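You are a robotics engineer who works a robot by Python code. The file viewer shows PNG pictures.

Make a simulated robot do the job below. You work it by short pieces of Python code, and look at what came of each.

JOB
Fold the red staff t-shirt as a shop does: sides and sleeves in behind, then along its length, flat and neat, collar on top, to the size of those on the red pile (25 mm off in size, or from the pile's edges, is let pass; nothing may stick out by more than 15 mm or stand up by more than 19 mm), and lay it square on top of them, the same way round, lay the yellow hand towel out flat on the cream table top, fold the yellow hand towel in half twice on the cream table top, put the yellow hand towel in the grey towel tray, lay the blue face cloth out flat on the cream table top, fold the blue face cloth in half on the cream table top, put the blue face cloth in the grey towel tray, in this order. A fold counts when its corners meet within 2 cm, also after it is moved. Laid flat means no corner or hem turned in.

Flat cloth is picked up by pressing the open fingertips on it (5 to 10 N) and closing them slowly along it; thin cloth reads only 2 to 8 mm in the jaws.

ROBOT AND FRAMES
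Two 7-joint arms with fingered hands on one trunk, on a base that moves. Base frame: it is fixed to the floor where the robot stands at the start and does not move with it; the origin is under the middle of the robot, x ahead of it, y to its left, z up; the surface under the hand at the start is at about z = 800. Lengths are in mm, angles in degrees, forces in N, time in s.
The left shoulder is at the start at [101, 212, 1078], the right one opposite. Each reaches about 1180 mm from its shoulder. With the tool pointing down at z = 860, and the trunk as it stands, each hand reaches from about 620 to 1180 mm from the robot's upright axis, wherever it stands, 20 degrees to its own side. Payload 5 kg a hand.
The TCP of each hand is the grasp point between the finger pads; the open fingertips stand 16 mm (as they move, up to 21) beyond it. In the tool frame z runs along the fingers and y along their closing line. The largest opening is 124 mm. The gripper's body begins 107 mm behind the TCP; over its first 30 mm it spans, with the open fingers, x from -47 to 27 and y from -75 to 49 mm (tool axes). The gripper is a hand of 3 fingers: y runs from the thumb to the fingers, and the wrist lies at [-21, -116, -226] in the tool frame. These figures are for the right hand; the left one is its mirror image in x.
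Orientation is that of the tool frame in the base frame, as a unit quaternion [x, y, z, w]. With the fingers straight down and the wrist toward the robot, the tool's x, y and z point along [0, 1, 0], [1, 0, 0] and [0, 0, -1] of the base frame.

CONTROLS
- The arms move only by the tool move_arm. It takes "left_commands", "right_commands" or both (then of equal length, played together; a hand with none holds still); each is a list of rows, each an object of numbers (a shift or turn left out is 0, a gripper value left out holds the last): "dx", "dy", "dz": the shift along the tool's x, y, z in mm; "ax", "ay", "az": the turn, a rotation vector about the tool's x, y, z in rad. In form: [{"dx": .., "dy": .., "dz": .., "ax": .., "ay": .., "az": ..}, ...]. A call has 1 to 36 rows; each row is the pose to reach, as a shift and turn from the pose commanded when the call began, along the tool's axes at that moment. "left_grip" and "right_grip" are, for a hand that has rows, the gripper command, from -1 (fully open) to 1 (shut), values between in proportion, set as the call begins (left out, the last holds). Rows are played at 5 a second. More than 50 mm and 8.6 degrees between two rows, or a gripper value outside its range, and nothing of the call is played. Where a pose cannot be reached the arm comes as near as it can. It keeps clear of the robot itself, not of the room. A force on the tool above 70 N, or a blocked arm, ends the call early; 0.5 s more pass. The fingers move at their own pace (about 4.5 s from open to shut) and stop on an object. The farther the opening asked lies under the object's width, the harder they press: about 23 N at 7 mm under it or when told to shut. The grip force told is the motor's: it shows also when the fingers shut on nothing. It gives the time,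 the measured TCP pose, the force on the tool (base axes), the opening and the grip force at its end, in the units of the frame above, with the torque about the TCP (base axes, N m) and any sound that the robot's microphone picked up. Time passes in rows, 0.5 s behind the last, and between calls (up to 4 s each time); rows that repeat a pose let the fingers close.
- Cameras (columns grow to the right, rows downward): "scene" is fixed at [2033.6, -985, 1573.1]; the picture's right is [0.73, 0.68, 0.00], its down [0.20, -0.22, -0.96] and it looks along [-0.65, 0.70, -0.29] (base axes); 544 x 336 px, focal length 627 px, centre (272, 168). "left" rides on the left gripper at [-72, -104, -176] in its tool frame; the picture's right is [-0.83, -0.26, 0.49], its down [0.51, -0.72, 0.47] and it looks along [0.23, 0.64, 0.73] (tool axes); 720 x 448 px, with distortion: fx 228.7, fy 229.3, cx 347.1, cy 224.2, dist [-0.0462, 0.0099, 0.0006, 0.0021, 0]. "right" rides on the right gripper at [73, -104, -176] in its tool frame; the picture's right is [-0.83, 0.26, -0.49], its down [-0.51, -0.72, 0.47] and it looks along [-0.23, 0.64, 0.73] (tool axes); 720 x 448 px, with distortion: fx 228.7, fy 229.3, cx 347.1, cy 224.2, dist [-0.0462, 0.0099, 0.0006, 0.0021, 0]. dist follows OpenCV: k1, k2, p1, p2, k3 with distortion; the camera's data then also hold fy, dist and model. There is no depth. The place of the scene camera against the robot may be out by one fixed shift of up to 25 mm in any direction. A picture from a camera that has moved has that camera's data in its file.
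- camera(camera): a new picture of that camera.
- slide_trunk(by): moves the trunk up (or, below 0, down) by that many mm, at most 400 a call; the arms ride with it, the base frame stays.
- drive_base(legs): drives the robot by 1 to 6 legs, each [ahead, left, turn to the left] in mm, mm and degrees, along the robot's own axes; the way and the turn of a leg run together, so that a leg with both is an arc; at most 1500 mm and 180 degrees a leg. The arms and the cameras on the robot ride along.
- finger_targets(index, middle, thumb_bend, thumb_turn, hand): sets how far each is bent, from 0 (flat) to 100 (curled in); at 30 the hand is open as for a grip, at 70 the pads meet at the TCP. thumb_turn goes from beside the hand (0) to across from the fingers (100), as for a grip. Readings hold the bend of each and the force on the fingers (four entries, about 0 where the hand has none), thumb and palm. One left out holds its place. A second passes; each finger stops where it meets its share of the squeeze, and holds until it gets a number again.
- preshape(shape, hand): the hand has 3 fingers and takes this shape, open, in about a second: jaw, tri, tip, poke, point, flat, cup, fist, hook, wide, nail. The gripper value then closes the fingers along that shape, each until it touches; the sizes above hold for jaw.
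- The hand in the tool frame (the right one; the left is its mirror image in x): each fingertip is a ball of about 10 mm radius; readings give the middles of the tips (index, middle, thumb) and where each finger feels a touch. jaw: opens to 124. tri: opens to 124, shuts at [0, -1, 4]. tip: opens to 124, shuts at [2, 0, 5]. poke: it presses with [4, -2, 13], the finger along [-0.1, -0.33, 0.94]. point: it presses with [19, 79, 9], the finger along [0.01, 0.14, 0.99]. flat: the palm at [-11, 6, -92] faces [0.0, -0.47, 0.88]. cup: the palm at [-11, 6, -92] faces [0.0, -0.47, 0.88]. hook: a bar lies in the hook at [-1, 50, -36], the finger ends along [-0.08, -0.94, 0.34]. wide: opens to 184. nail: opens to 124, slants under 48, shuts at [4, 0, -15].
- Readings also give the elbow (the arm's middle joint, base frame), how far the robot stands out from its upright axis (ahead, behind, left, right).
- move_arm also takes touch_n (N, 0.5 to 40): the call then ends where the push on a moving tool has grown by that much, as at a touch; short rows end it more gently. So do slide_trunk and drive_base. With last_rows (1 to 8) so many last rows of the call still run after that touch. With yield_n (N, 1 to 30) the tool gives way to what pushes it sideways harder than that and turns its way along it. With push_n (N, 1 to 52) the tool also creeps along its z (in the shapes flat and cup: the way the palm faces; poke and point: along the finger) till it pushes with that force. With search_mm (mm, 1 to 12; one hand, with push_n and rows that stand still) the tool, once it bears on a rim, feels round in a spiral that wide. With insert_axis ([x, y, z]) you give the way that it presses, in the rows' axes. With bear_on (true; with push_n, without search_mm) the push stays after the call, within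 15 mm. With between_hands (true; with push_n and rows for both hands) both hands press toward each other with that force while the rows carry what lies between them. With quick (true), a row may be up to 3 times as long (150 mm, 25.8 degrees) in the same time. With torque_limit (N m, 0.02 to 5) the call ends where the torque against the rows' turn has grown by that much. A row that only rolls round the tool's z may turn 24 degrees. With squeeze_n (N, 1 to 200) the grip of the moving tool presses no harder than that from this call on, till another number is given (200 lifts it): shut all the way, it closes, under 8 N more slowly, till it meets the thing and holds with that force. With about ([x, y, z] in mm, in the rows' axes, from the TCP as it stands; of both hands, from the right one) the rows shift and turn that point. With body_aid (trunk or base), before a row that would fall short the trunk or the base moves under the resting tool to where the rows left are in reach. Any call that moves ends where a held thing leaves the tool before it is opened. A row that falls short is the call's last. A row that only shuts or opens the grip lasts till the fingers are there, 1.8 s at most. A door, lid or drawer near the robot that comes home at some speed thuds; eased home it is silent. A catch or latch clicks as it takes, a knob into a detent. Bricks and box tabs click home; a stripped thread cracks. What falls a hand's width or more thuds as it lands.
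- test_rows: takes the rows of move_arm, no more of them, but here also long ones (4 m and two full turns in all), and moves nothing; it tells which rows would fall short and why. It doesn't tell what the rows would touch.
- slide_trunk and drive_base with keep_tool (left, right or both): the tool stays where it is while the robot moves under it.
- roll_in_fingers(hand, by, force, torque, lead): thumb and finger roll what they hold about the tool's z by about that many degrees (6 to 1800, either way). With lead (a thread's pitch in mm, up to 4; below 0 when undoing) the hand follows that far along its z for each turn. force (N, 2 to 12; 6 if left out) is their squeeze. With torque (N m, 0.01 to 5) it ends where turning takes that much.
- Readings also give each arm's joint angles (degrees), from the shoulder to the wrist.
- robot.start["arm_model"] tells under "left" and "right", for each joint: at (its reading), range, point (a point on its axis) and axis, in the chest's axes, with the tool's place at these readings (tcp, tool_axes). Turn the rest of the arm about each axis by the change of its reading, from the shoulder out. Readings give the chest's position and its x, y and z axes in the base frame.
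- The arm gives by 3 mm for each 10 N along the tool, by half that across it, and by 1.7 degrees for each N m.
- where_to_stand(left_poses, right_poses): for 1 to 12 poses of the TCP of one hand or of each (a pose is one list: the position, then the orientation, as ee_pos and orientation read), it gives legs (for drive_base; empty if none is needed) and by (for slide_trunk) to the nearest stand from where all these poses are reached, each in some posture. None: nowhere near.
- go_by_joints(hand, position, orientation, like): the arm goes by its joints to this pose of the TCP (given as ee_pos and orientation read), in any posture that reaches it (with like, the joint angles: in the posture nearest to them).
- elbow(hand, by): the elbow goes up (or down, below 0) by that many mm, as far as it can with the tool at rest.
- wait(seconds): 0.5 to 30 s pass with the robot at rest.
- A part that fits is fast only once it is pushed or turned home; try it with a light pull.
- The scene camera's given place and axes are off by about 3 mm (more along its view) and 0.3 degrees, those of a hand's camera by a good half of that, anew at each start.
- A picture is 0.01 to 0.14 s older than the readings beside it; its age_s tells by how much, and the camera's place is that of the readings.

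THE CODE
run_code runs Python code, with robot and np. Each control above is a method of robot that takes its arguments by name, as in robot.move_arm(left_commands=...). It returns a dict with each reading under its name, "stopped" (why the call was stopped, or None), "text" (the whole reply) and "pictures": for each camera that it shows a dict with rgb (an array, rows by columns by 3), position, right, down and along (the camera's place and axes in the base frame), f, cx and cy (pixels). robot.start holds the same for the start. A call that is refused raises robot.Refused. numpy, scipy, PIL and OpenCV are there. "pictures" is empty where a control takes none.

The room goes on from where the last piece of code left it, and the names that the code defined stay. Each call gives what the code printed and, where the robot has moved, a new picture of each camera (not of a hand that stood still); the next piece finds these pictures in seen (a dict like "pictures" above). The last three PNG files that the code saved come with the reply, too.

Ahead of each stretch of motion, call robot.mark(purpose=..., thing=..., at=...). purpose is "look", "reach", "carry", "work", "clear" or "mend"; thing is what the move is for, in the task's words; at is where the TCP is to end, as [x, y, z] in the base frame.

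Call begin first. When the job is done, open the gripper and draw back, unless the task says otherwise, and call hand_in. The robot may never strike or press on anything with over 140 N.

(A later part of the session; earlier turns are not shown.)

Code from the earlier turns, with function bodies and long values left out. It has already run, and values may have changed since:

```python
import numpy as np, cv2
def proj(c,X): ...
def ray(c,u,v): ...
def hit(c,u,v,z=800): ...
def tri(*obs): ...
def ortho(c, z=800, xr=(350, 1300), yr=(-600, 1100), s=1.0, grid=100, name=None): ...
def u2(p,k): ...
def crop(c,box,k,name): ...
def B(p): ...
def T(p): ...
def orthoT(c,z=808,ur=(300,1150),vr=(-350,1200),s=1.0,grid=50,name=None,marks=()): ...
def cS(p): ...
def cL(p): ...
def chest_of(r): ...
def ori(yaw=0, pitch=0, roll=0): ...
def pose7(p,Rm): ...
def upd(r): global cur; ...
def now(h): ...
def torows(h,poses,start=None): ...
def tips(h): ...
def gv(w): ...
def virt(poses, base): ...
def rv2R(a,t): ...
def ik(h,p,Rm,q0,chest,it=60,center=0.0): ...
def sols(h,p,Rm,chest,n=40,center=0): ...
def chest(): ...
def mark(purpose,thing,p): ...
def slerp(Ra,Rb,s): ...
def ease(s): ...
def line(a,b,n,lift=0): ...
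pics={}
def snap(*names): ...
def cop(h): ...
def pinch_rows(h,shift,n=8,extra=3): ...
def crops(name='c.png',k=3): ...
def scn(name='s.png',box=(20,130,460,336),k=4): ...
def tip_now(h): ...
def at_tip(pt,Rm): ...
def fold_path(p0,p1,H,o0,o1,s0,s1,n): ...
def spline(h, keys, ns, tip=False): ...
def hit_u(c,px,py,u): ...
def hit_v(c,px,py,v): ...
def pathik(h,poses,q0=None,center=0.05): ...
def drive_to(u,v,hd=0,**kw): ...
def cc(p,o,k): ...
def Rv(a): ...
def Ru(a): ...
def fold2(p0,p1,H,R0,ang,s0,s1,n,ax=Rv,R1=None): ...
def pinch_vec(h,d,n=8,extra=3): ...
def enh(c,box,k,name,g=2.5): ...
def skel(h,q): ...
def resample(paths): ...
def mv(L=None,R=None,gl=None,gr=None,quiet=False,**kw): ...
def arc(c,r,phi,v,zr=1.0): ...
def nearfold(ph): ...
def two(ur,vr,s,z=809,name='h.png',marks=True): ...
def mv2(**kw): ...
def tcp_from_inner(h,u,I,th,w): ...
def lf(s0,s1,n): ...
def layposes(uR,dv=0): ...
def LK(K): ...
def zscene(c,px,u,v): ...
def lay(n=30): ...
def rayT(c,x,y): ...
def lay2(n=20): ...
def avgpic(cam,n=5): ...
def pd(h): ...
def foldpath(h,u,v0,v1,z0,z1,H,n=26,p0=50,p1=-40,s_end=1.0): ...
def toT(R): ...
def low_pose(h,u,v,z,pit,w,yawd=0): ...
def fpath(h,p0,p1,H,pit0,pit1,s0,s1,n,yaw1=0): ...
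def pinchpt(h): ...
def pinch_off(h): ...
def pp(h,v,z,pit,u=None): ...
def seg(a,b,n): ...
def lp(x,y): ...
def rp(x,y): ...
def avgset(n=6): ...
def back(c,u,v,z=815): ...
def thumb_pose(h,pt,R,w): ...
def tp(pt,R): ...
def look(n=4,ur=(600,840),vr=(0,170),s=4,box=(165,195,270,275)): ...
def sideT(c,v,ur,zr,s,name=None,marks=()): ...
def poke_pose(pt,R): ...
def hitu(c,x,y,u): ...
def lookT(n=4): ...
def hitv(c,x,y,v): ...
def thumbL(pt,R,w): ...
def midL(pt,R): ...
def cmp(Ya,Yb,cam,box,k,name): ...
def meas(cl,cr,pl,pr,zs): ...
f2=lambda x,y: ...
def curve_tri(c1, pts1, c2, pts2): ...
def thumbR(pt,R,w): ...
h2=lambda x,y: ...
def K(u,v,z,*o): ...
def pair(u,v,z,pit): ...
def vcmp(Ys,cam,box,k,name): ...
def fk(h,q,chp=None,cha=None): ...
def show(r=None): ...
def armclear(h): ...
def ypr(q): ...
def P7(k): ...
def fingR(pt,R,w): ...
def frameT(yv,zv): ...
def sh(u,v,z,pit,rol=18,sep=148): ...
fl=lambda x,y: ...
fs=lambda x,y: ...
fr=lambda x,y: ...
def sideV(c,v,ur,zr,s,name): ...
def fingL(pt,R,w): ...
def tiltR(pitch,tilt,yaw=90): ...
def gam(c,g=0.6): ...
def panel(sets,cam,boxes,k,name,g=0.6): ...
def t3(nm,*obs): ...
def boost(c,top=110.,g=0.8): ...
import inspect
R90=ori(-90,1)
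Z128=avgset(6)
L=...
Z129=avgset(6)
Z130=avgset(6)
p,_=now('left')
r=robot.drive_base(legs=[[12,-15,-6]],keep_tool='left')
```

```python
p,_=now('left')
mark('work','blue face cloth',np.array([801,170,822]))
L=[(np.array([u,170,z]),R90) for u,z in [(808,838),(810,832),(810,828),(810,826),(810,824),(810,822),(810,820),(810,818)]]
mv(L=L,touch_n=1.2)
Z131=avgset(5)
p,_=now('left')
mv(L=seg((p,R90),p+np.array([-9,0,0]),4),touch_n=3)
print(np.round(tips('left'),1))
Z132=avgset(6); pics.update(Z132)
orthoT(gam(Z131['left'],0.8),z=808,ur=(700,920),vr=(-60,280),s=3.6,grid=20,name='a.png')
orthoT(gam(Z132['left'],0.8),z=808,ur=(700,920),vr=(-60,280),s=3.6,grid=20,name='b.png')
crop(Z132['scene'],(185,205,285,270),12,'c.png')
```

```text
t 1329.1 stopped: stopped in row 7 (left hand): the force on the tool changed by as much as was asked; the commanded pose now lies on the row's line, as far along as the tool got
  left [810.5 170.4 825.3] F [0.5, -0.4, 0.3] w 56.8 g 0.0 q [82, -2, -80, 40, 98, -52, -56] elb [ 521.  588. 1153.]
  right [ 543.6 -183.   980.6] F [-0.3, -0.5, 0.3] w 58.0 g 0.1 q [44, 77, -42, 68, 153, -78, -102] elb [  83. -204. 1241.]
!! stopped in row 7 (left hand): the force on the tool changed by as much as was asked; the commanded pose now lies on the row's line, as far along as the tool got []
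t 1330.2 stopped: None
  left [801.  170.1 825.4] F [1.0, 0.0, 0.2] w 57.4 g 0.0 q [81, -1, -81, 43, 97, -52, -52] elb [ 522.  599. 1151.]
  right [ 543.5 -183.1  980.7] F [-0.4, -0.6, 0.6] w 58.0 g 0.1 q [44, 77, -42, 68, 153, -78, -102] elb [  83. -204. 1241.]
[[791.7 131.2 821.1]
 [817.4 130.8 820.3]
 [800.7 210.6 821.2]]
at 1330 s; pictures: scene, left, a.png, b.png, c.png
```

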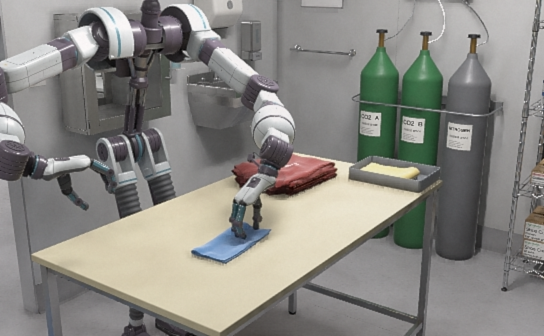

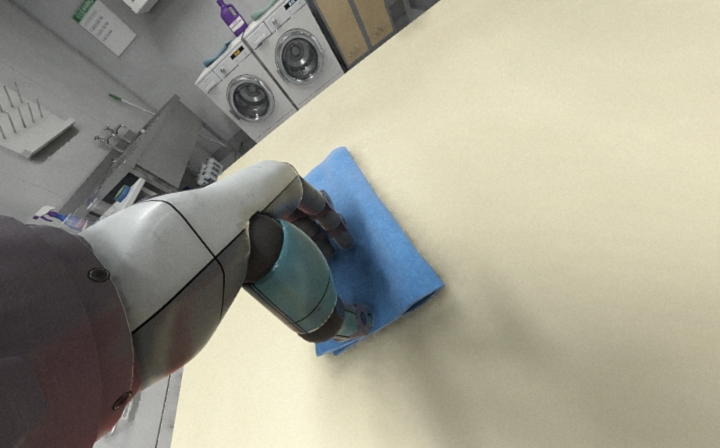

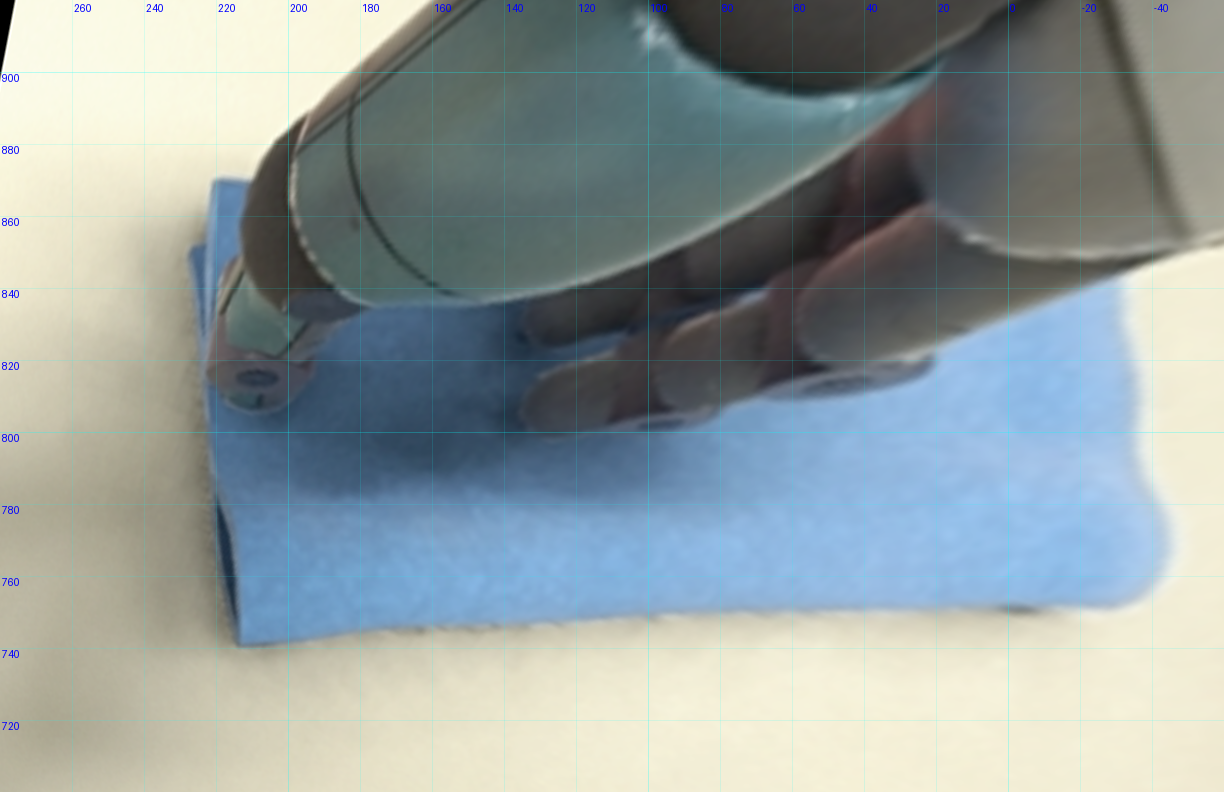

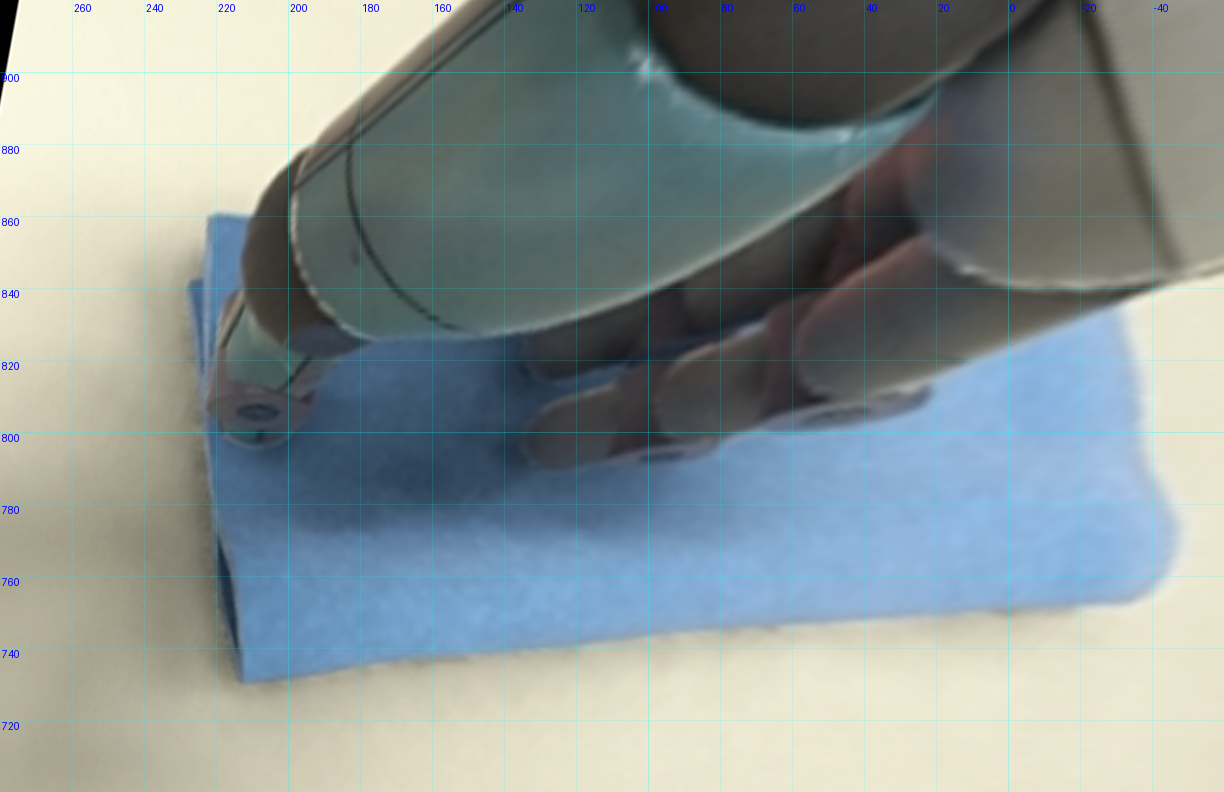

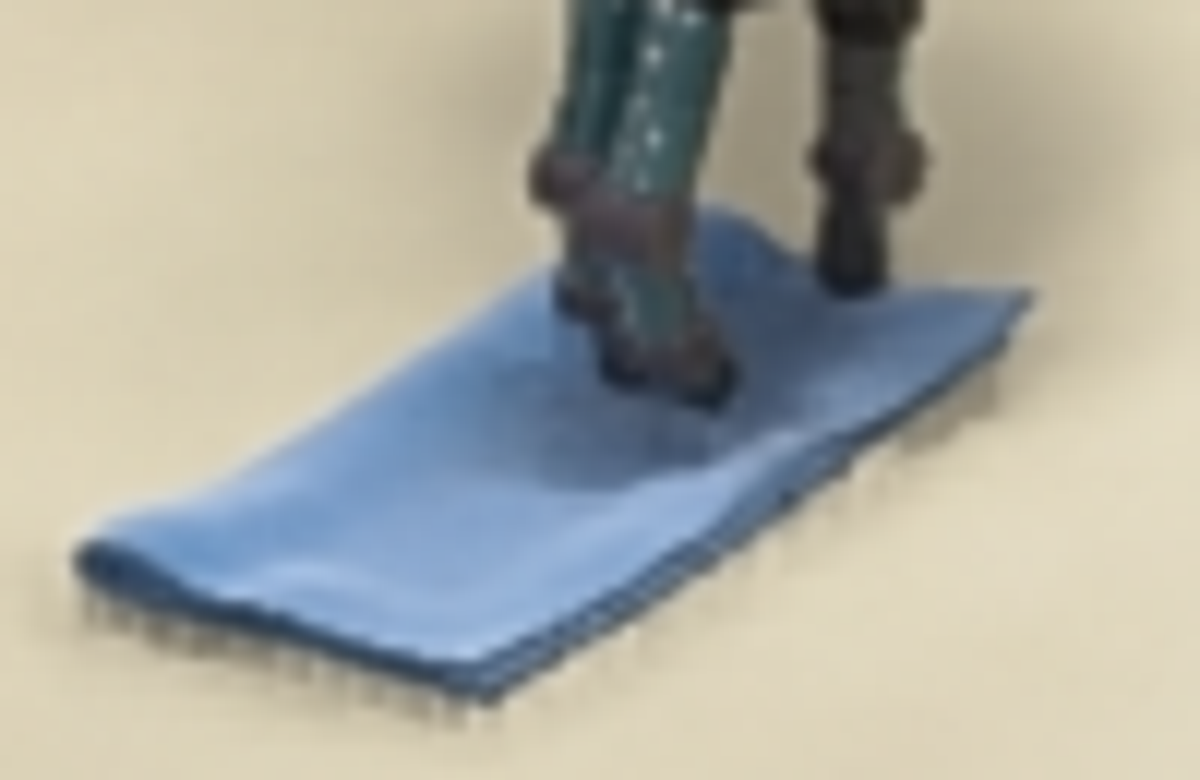

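```python
mark('reach','blue face cloth',now('left')[0])
mv2(L=[now('left')]*6,push_n=6)
mv2(L=[now('left')]*12,gl=1,push_n=7)
print(pd('left'), np.round(tips('left'),1))
Z133=avgset(6); pics.update(Z133)
orthoT(gam(Z133['left'],0.8),z=808,ur=(700,920),vr=(-60,280),s=3.6,grid=20,name='b.png')
crop(Z133['scene'],(185,205,285,270),12,'c.png')
```

```text
t 1331.7 stopped: None
  left [800.9 169.6 822.5] F [1.0, 0.9, 5.9] w 58.0 g 0.2 q [81, -1, -81, 42, 97, -52, -53] elb [ 521.  596. 1149.]
  right [ 542.9 -182.7  981. ] F [-0.2, -0.4, 0.6] w 58.0 g 0.0 q [44, 77, -42, 68, 153, -78, -102] elb [  83. -203. 1241.]
t 1336.7 stopped: None
  left [800.9 169.6 823.4] F [-0.1, 0.4, 6.7] w 0.0 g 13.5 q [81, -1, -81, 43, 97, -52, -53] elb [ 522.  596. 1150.]
  right [ 543.  -182.8  981.4] F [-0.2, -0.6, 0.6] w 58.0 g 0.0 q [44, 77, -42, 68, 153, -78, -102] elb [  83. -204. 1241.]
[24.4 30.6] [[793.  166.5 818.1]
 [816.4 163.5 818.5]
 [800.6 189.7 818.6]]
at 1337 s; pictures: scene, left, b.png, c.png
```

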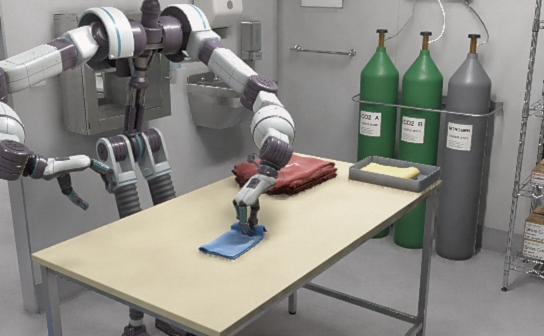

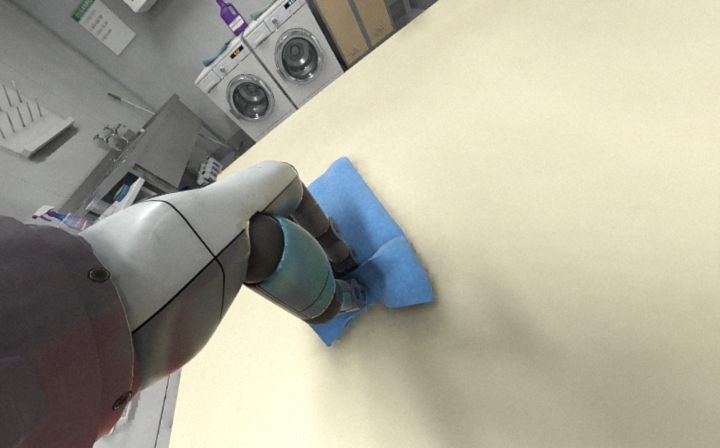

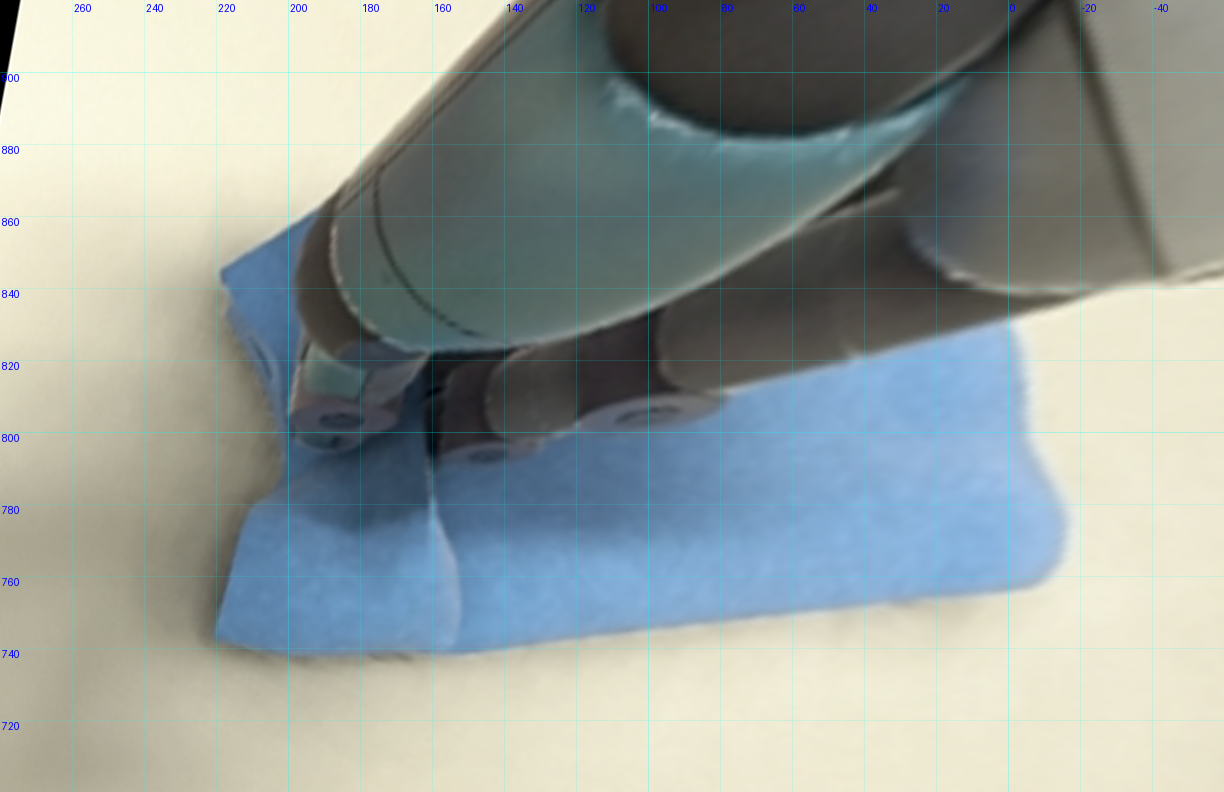

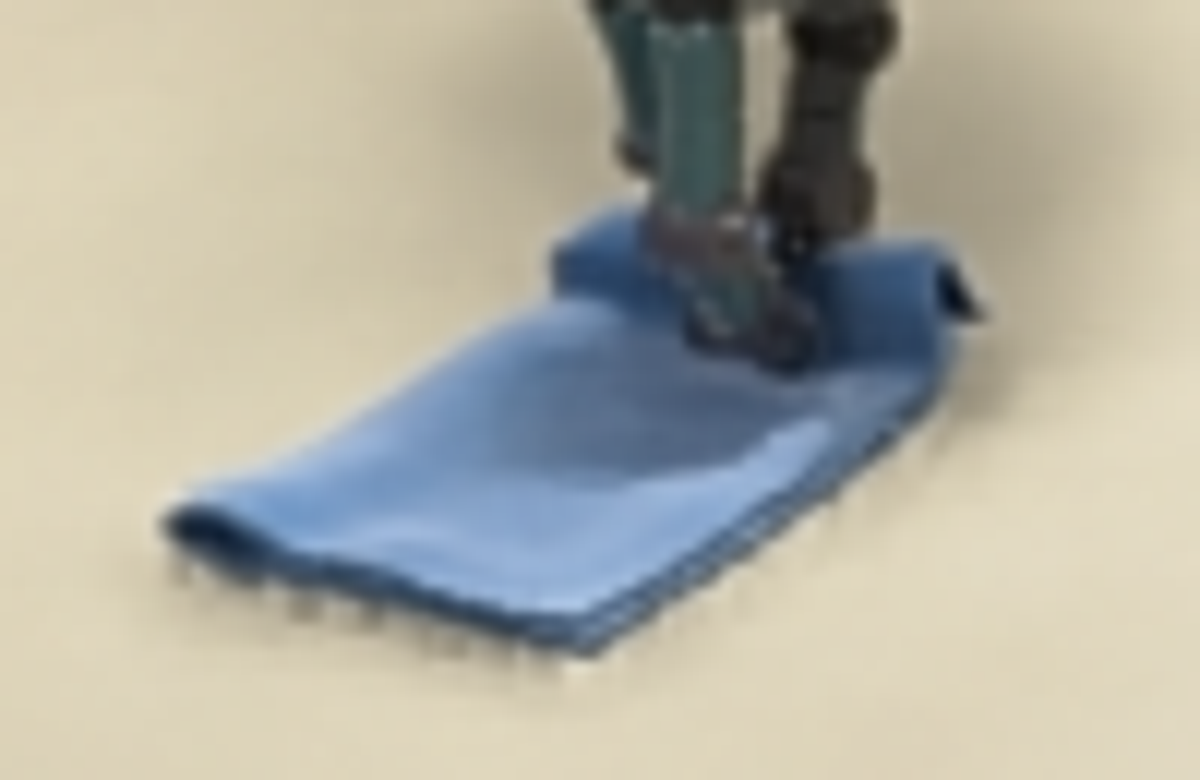

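```python
p,_=now('left')
mark('carry','blue face cloth',np.array([830,930,860]))
L=[(p+np.array([0,dv,dz]),ori(-90,pt)) for dv,dz,pt in [(0,6,1),(0,14,2),(-1,26,4),(-2,42,6),(-4,60,8),(-6,76,10)]]
assert robot.test_rows(left_commands=torows('left',L))['text'].startswith('every')
mv(L=L)
print(pd('left'))
Z134=avgset(6); pics.update(Z134)
crop(Z134['left'],(280,130,480,400),4,'b.png')
crop(Z134['scene'],(185,180,295,270),10,'c.png')
```

```text
t 1338.3 stopped: None
  left [801.3 164.6 895.1] F [0.2, -0.5, -1.4] w 0.0 g 13.9 q [82, 5, -76, 53, 99, -50, -52] elb [ 531.  647. 1154.]
  right [ 543.3 -182.6  980.6] F [-0.3, -0.5, 0.7] w 58.0 g 0.1 q [44, 77, -42, 68, 153, -78, -102] elb [  82. -204. 1241.]
[24.3 29.7]
at 1339 s; pictures: scene, left, b.png, c.png
```

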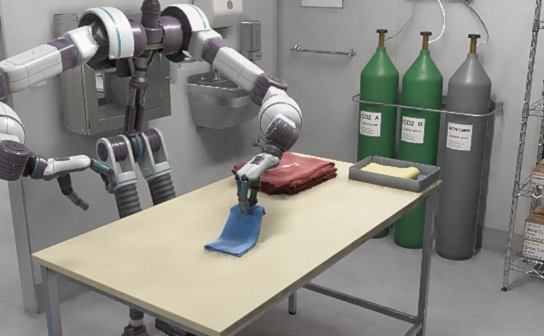

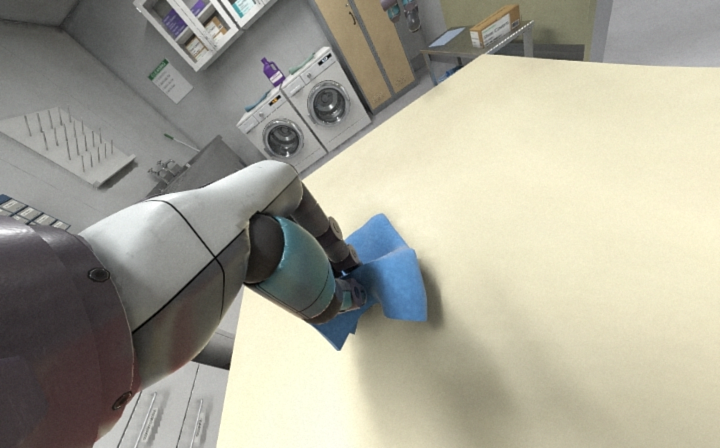

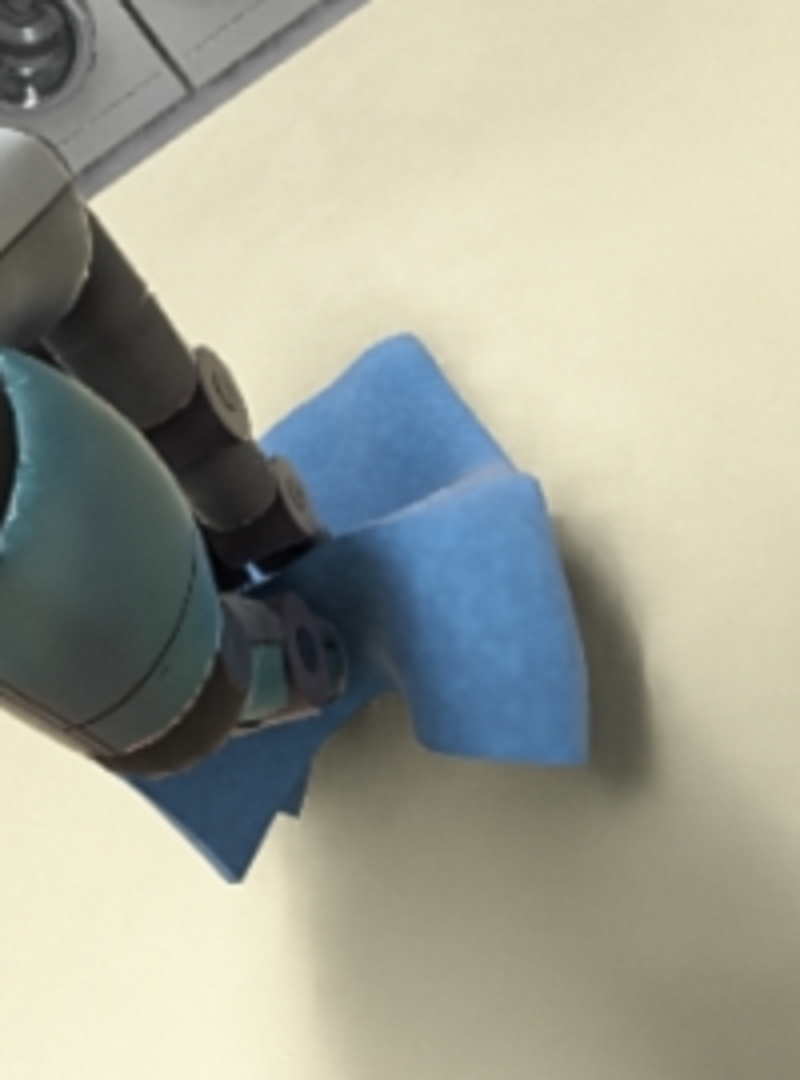

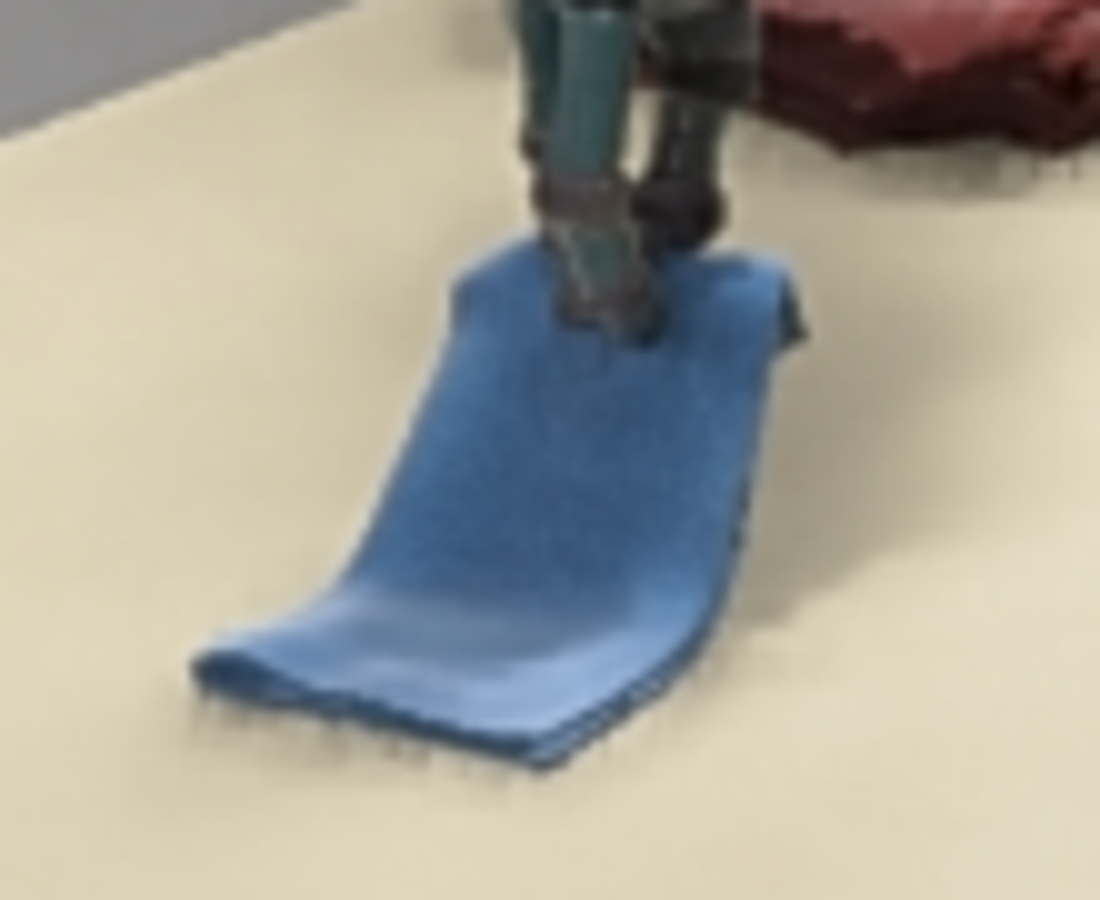

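```python
L=spline('left',[K(805,175,990,-88,14),K(850,330,1075,-70,18),K(940,640,1085,-35,22),K(1025,930,1075,0,25)],[5,7,10,12])
t=robot.test_rows(left_commands=torows('left',L))['text']; print(t[:300])
print([l[0].round(0).tolist() for l in L[::3]])
if t.startswith('every'):
    mv(L=L)
    print(pd('left')); print(armclear('left'))
    Z135=avgset(8); pics.update(Z135)
    crop(Z135['scene'],(330,80,470,205),8,'c.png')
    orthoT(gam(Z135['left'],0.8),z=830,ur=(730,1100),vr=(800,1100),s=3,grid=20,name='b.png')
```

```text
every row is in reach
left fingertips at the last pose, as now bent (base frame): [[909.0, 1044.0, 1067.0], [909.0, 1067.0, 1068.0], [887.0, 1050.0, 1057.0]]
[[802.0, 165.0, 903.0], [804.0, 172.0, 971.0], [812.0, 199.0, 1021.0], [834.0, 275.0, 1062.0], [858.0, 357.0, 1077.0], [885.0, 450.0, 1081.0], [914.0, 549.0, 1084.0], [940.0, 640.0, 1085.0], [967.0, 731.0, 1083.0], [994.0, 826.0, 1080.0], [1016.0, 900.0, 1077.0], [1025.0, 930.0, 1075.0]]
t 1345.7 stopped: None
  left [1027.4  930.7 1069.8] F [0.8, -0.5, -1.3] w 0.0 g 14.4 q [82, 58, -66, 71, 49, -31, 32] elb [ 394. 1043. 1240.]
  right [ 543.6 -183.1  980.9] F [-0.1, -0.4, 0.5] w 58.0 g 0.1 q [44, 77, -42, 68, 153, -78, -102] elb [  82. -204. 1241.]
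[22.9 26.7]
[([394.0, 1044.0], 1180), ([546.0, 1012.0], 1163), ([632.0, 994.0], 1160), ([706.0, 979.0], 1165), ([827.0, 953.0], 1171)]
at 1346 s; pictures: scene, left, c.png, b.png
```

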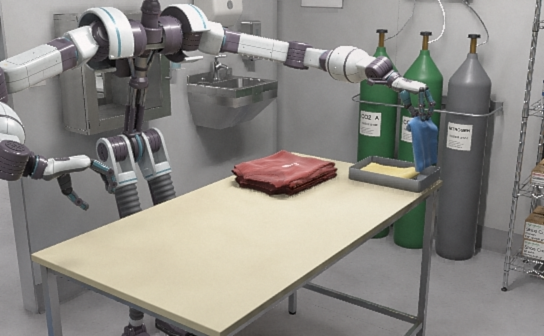

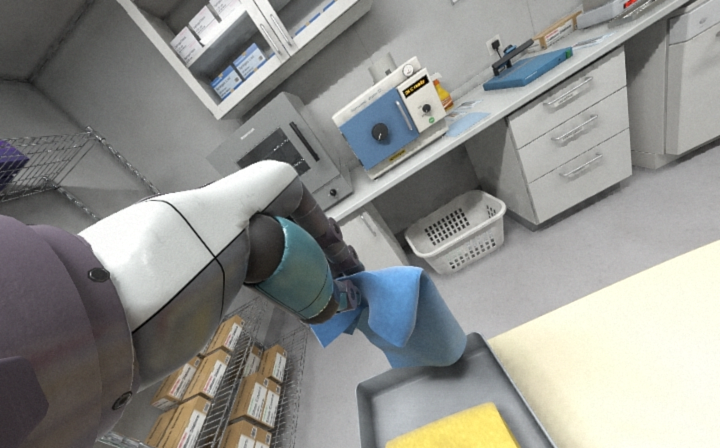

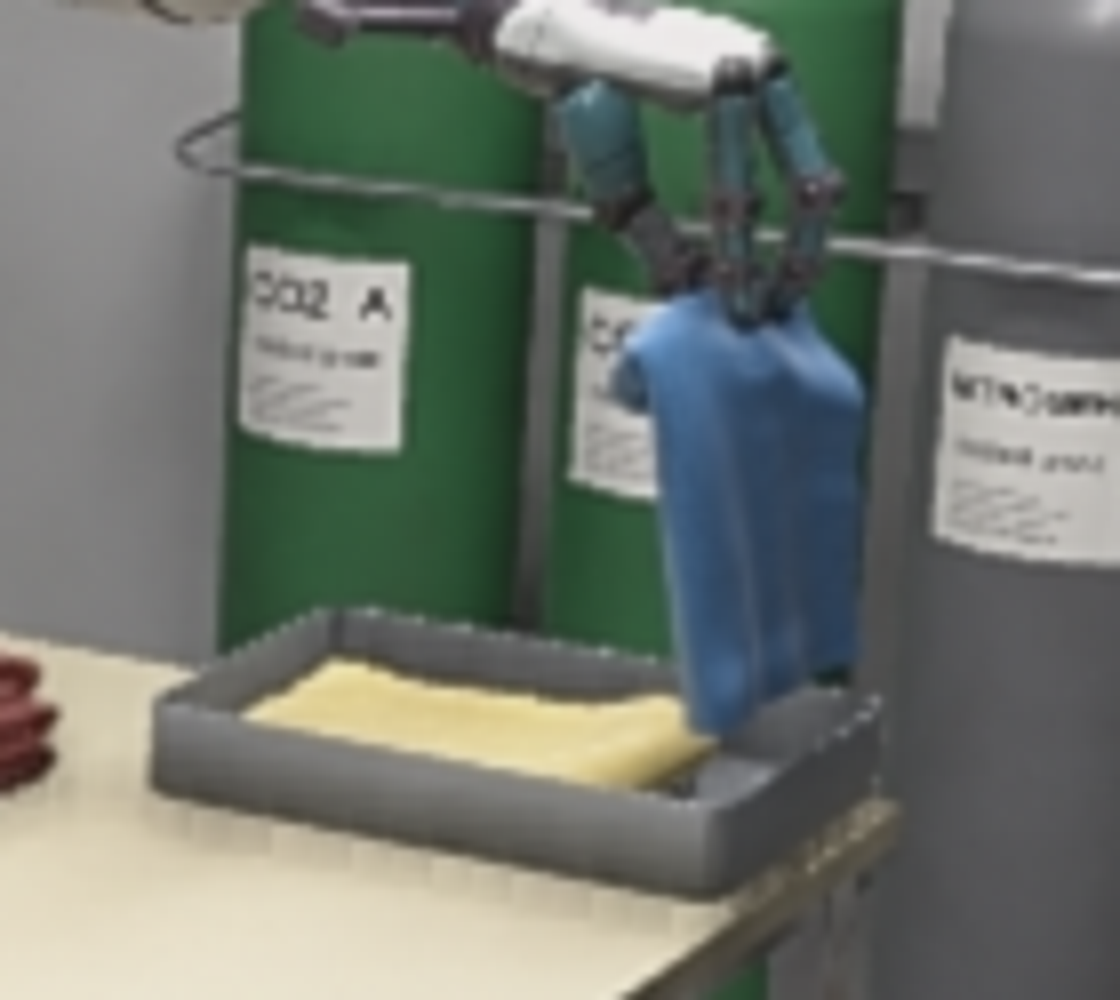

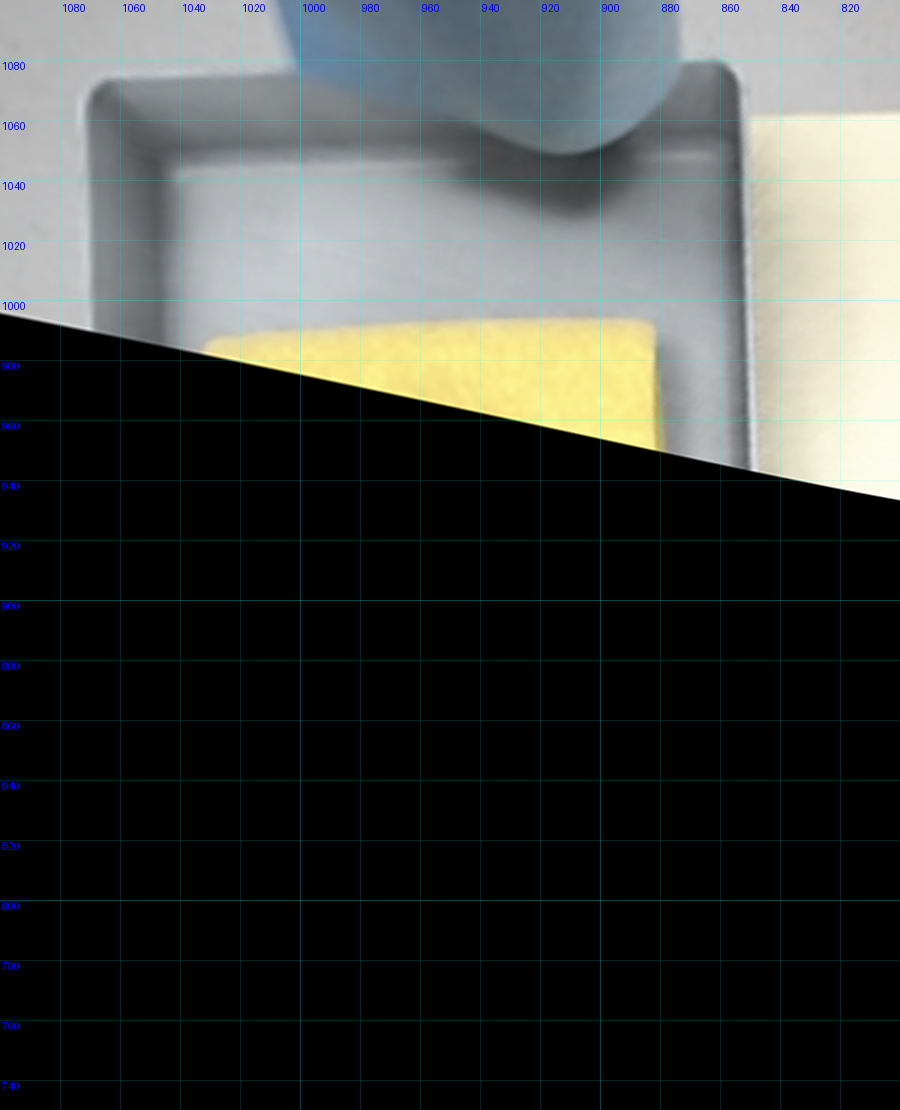

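```python
L=spline('left',[K(1022,934,1020,0,25),K(1000,935,997,0,28),K(965,935,982,0,32)],[4,3,3])
t=robot.test_rows(left_commands=torows('left',L))['text']; print(t[:60])
if t.startswith('every'):
    mv(L=L)
    print(pd('left')); print(armclear('left'))
    Z136=avgset(8); pics.update(Z136)
    crop(Z136['scene'],(330,100,470,205),8,'c.png')
    crop(gam(Z136['left'],0.8),(260,220,580,448),4,'b.png')
```

```text
every row is in reach
left fingertips at the last pose, as n
t 1348.9 stopped: None
  left [964.7 933.7 982.1] F [0.9, -0.6, -1.6] w 0.0 g 14.2 q [62, 62, -55, 81, 19, -23, 58] elb [ 326. 1073. 1183.]
  right [ 543.7 -183.2  981. ] F [-0.1, -0.5, 0.6] w 58.0 g 0.0 q [44, 77, -42, 68, 153, -78, -102] elb [  82. -204. 1241.]
[23.6 26.7]
[([326.0, 1073.0], 1123), ([474.0, 1032.0], 1086), ([558.0, 1009.0], 1072), ([630.0, 989.0], 1067), ([748.0, 956.0], 1058)]
at 1349 s; pictures: scene, left, c.png, b.png
```

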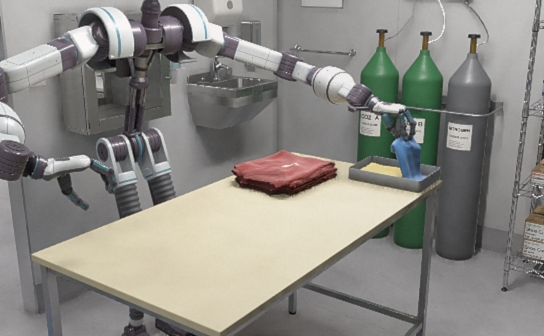

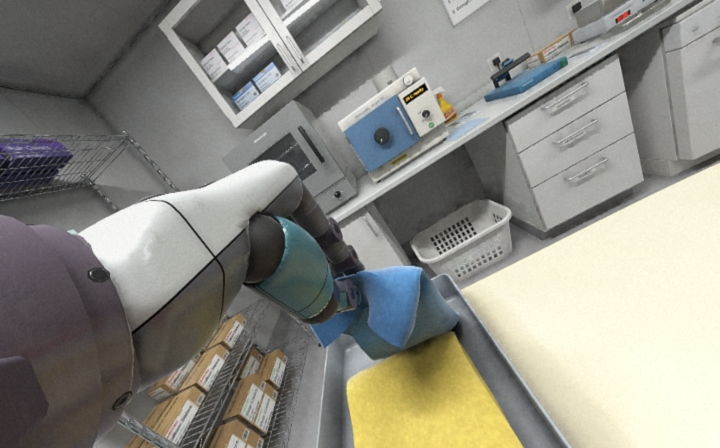

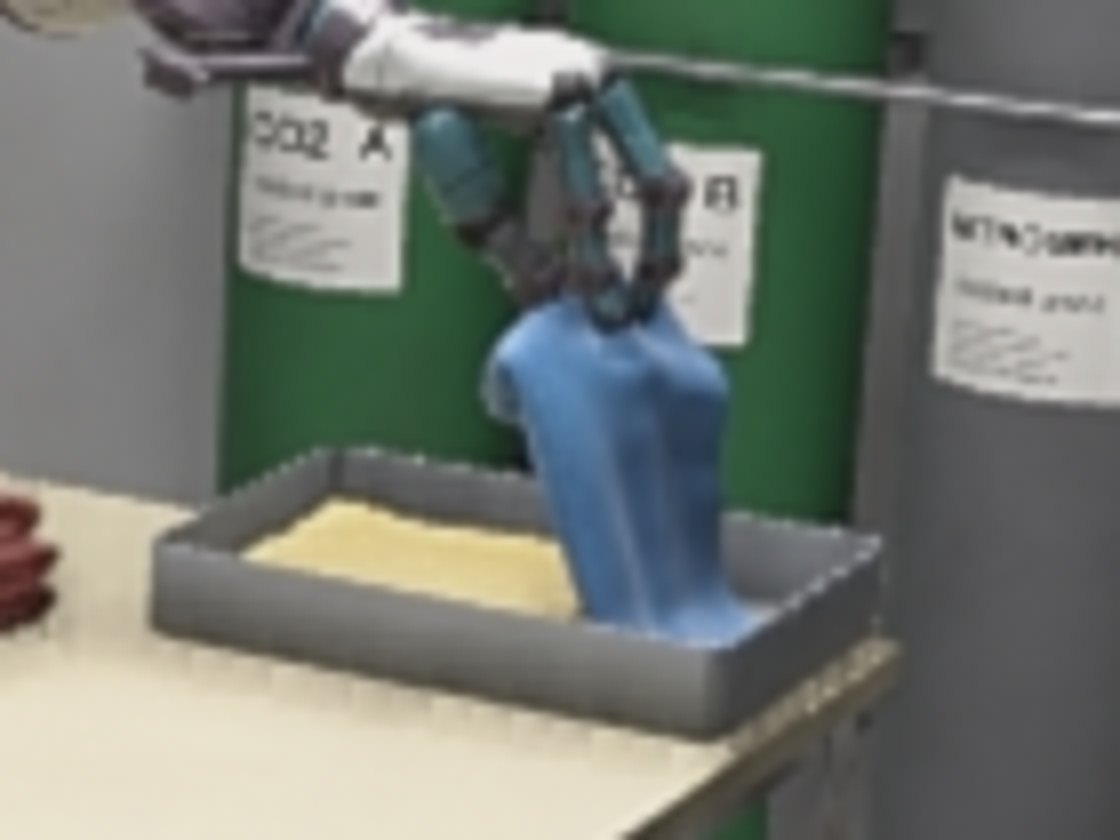

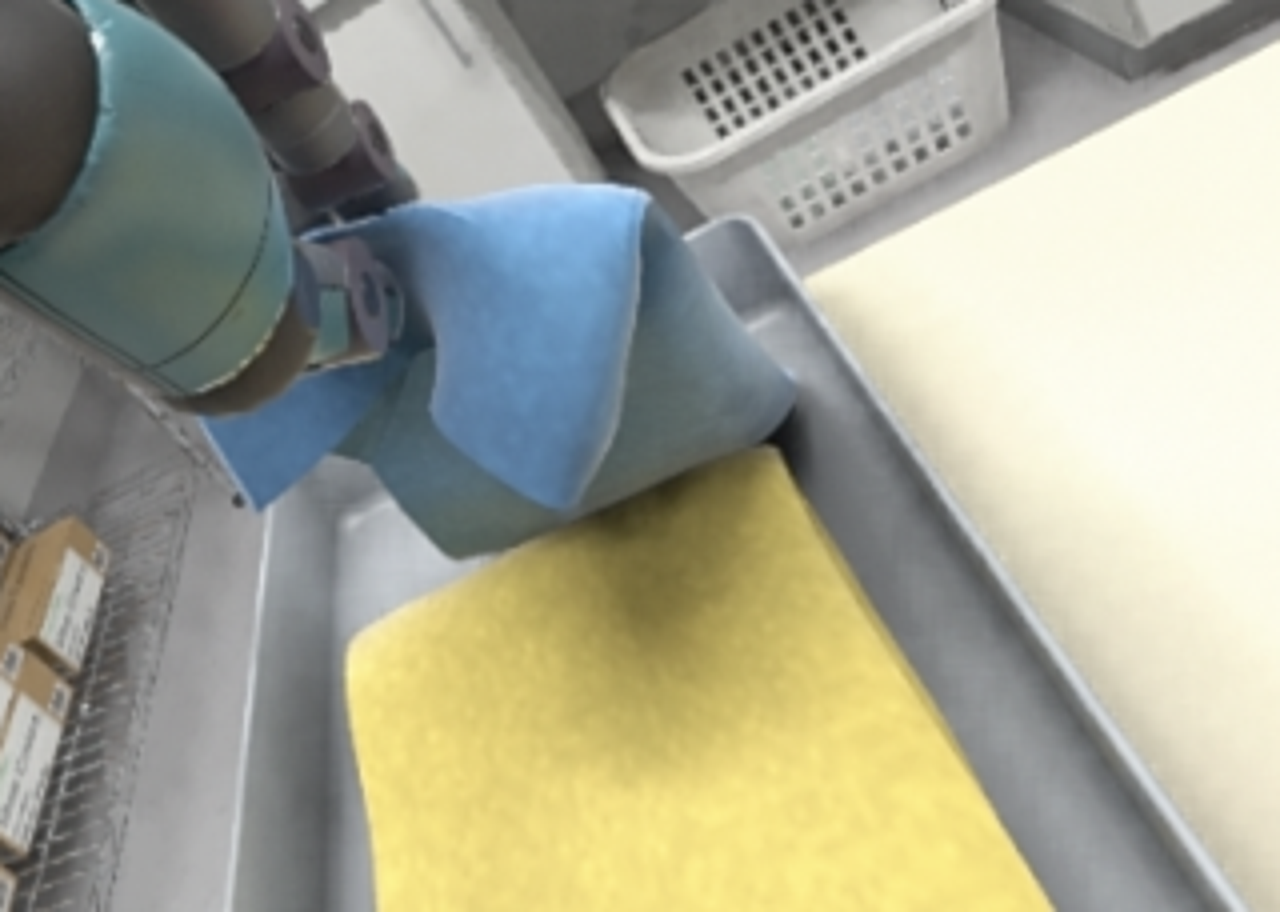

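```python
L=spline('left',[K(925,935,958,0,28),K(890,935,925,0,20),K(868,935,893,0,12)],[4,4,4])
t=robot.test_rows(left_commands=torows('left',L))['text']; print(t[:60])
if t.startswith('every'):
    mv(L=L)
    print(pd('left')); print(armclear('left'))
    Z137=avgset(8); pics.update(Z137)
    crop(Z137['scene'],(330,120,460,205),9,'c.png')
    crop(gam(Z137['left'],0.8),(220,180,580,448),4,'b.png')
```

```text
every row is in reach
left fingertips at the last pose, as n
t 1352.5 stopped: None
  left [868.2 936.2 892.4] F [0.6, 0.0, -1.2] w 0.0 g 14.2 q [64, 68, -65, 87, 42, -34, 45] elb [ 304. 1095. 1210.]
  right [ 543.8 -183.1  980.8] F [-0.1, -0.3, 0.7] w 58.0 g 0.0 q [44, 77, -42, 68, 153, -78, -102] elb [  82. -204. 1241.]
[23.  25.7]
[([304.0, 1095.0], 1150), ([446.0, 1047.0], 1095), ([526.0, 1019.0], 1071), ([595.0, 995.0], 1058), ([708.0, 957.0], 1034)]
at 1352 s; pictures: scene, left, c.png, b.png
```

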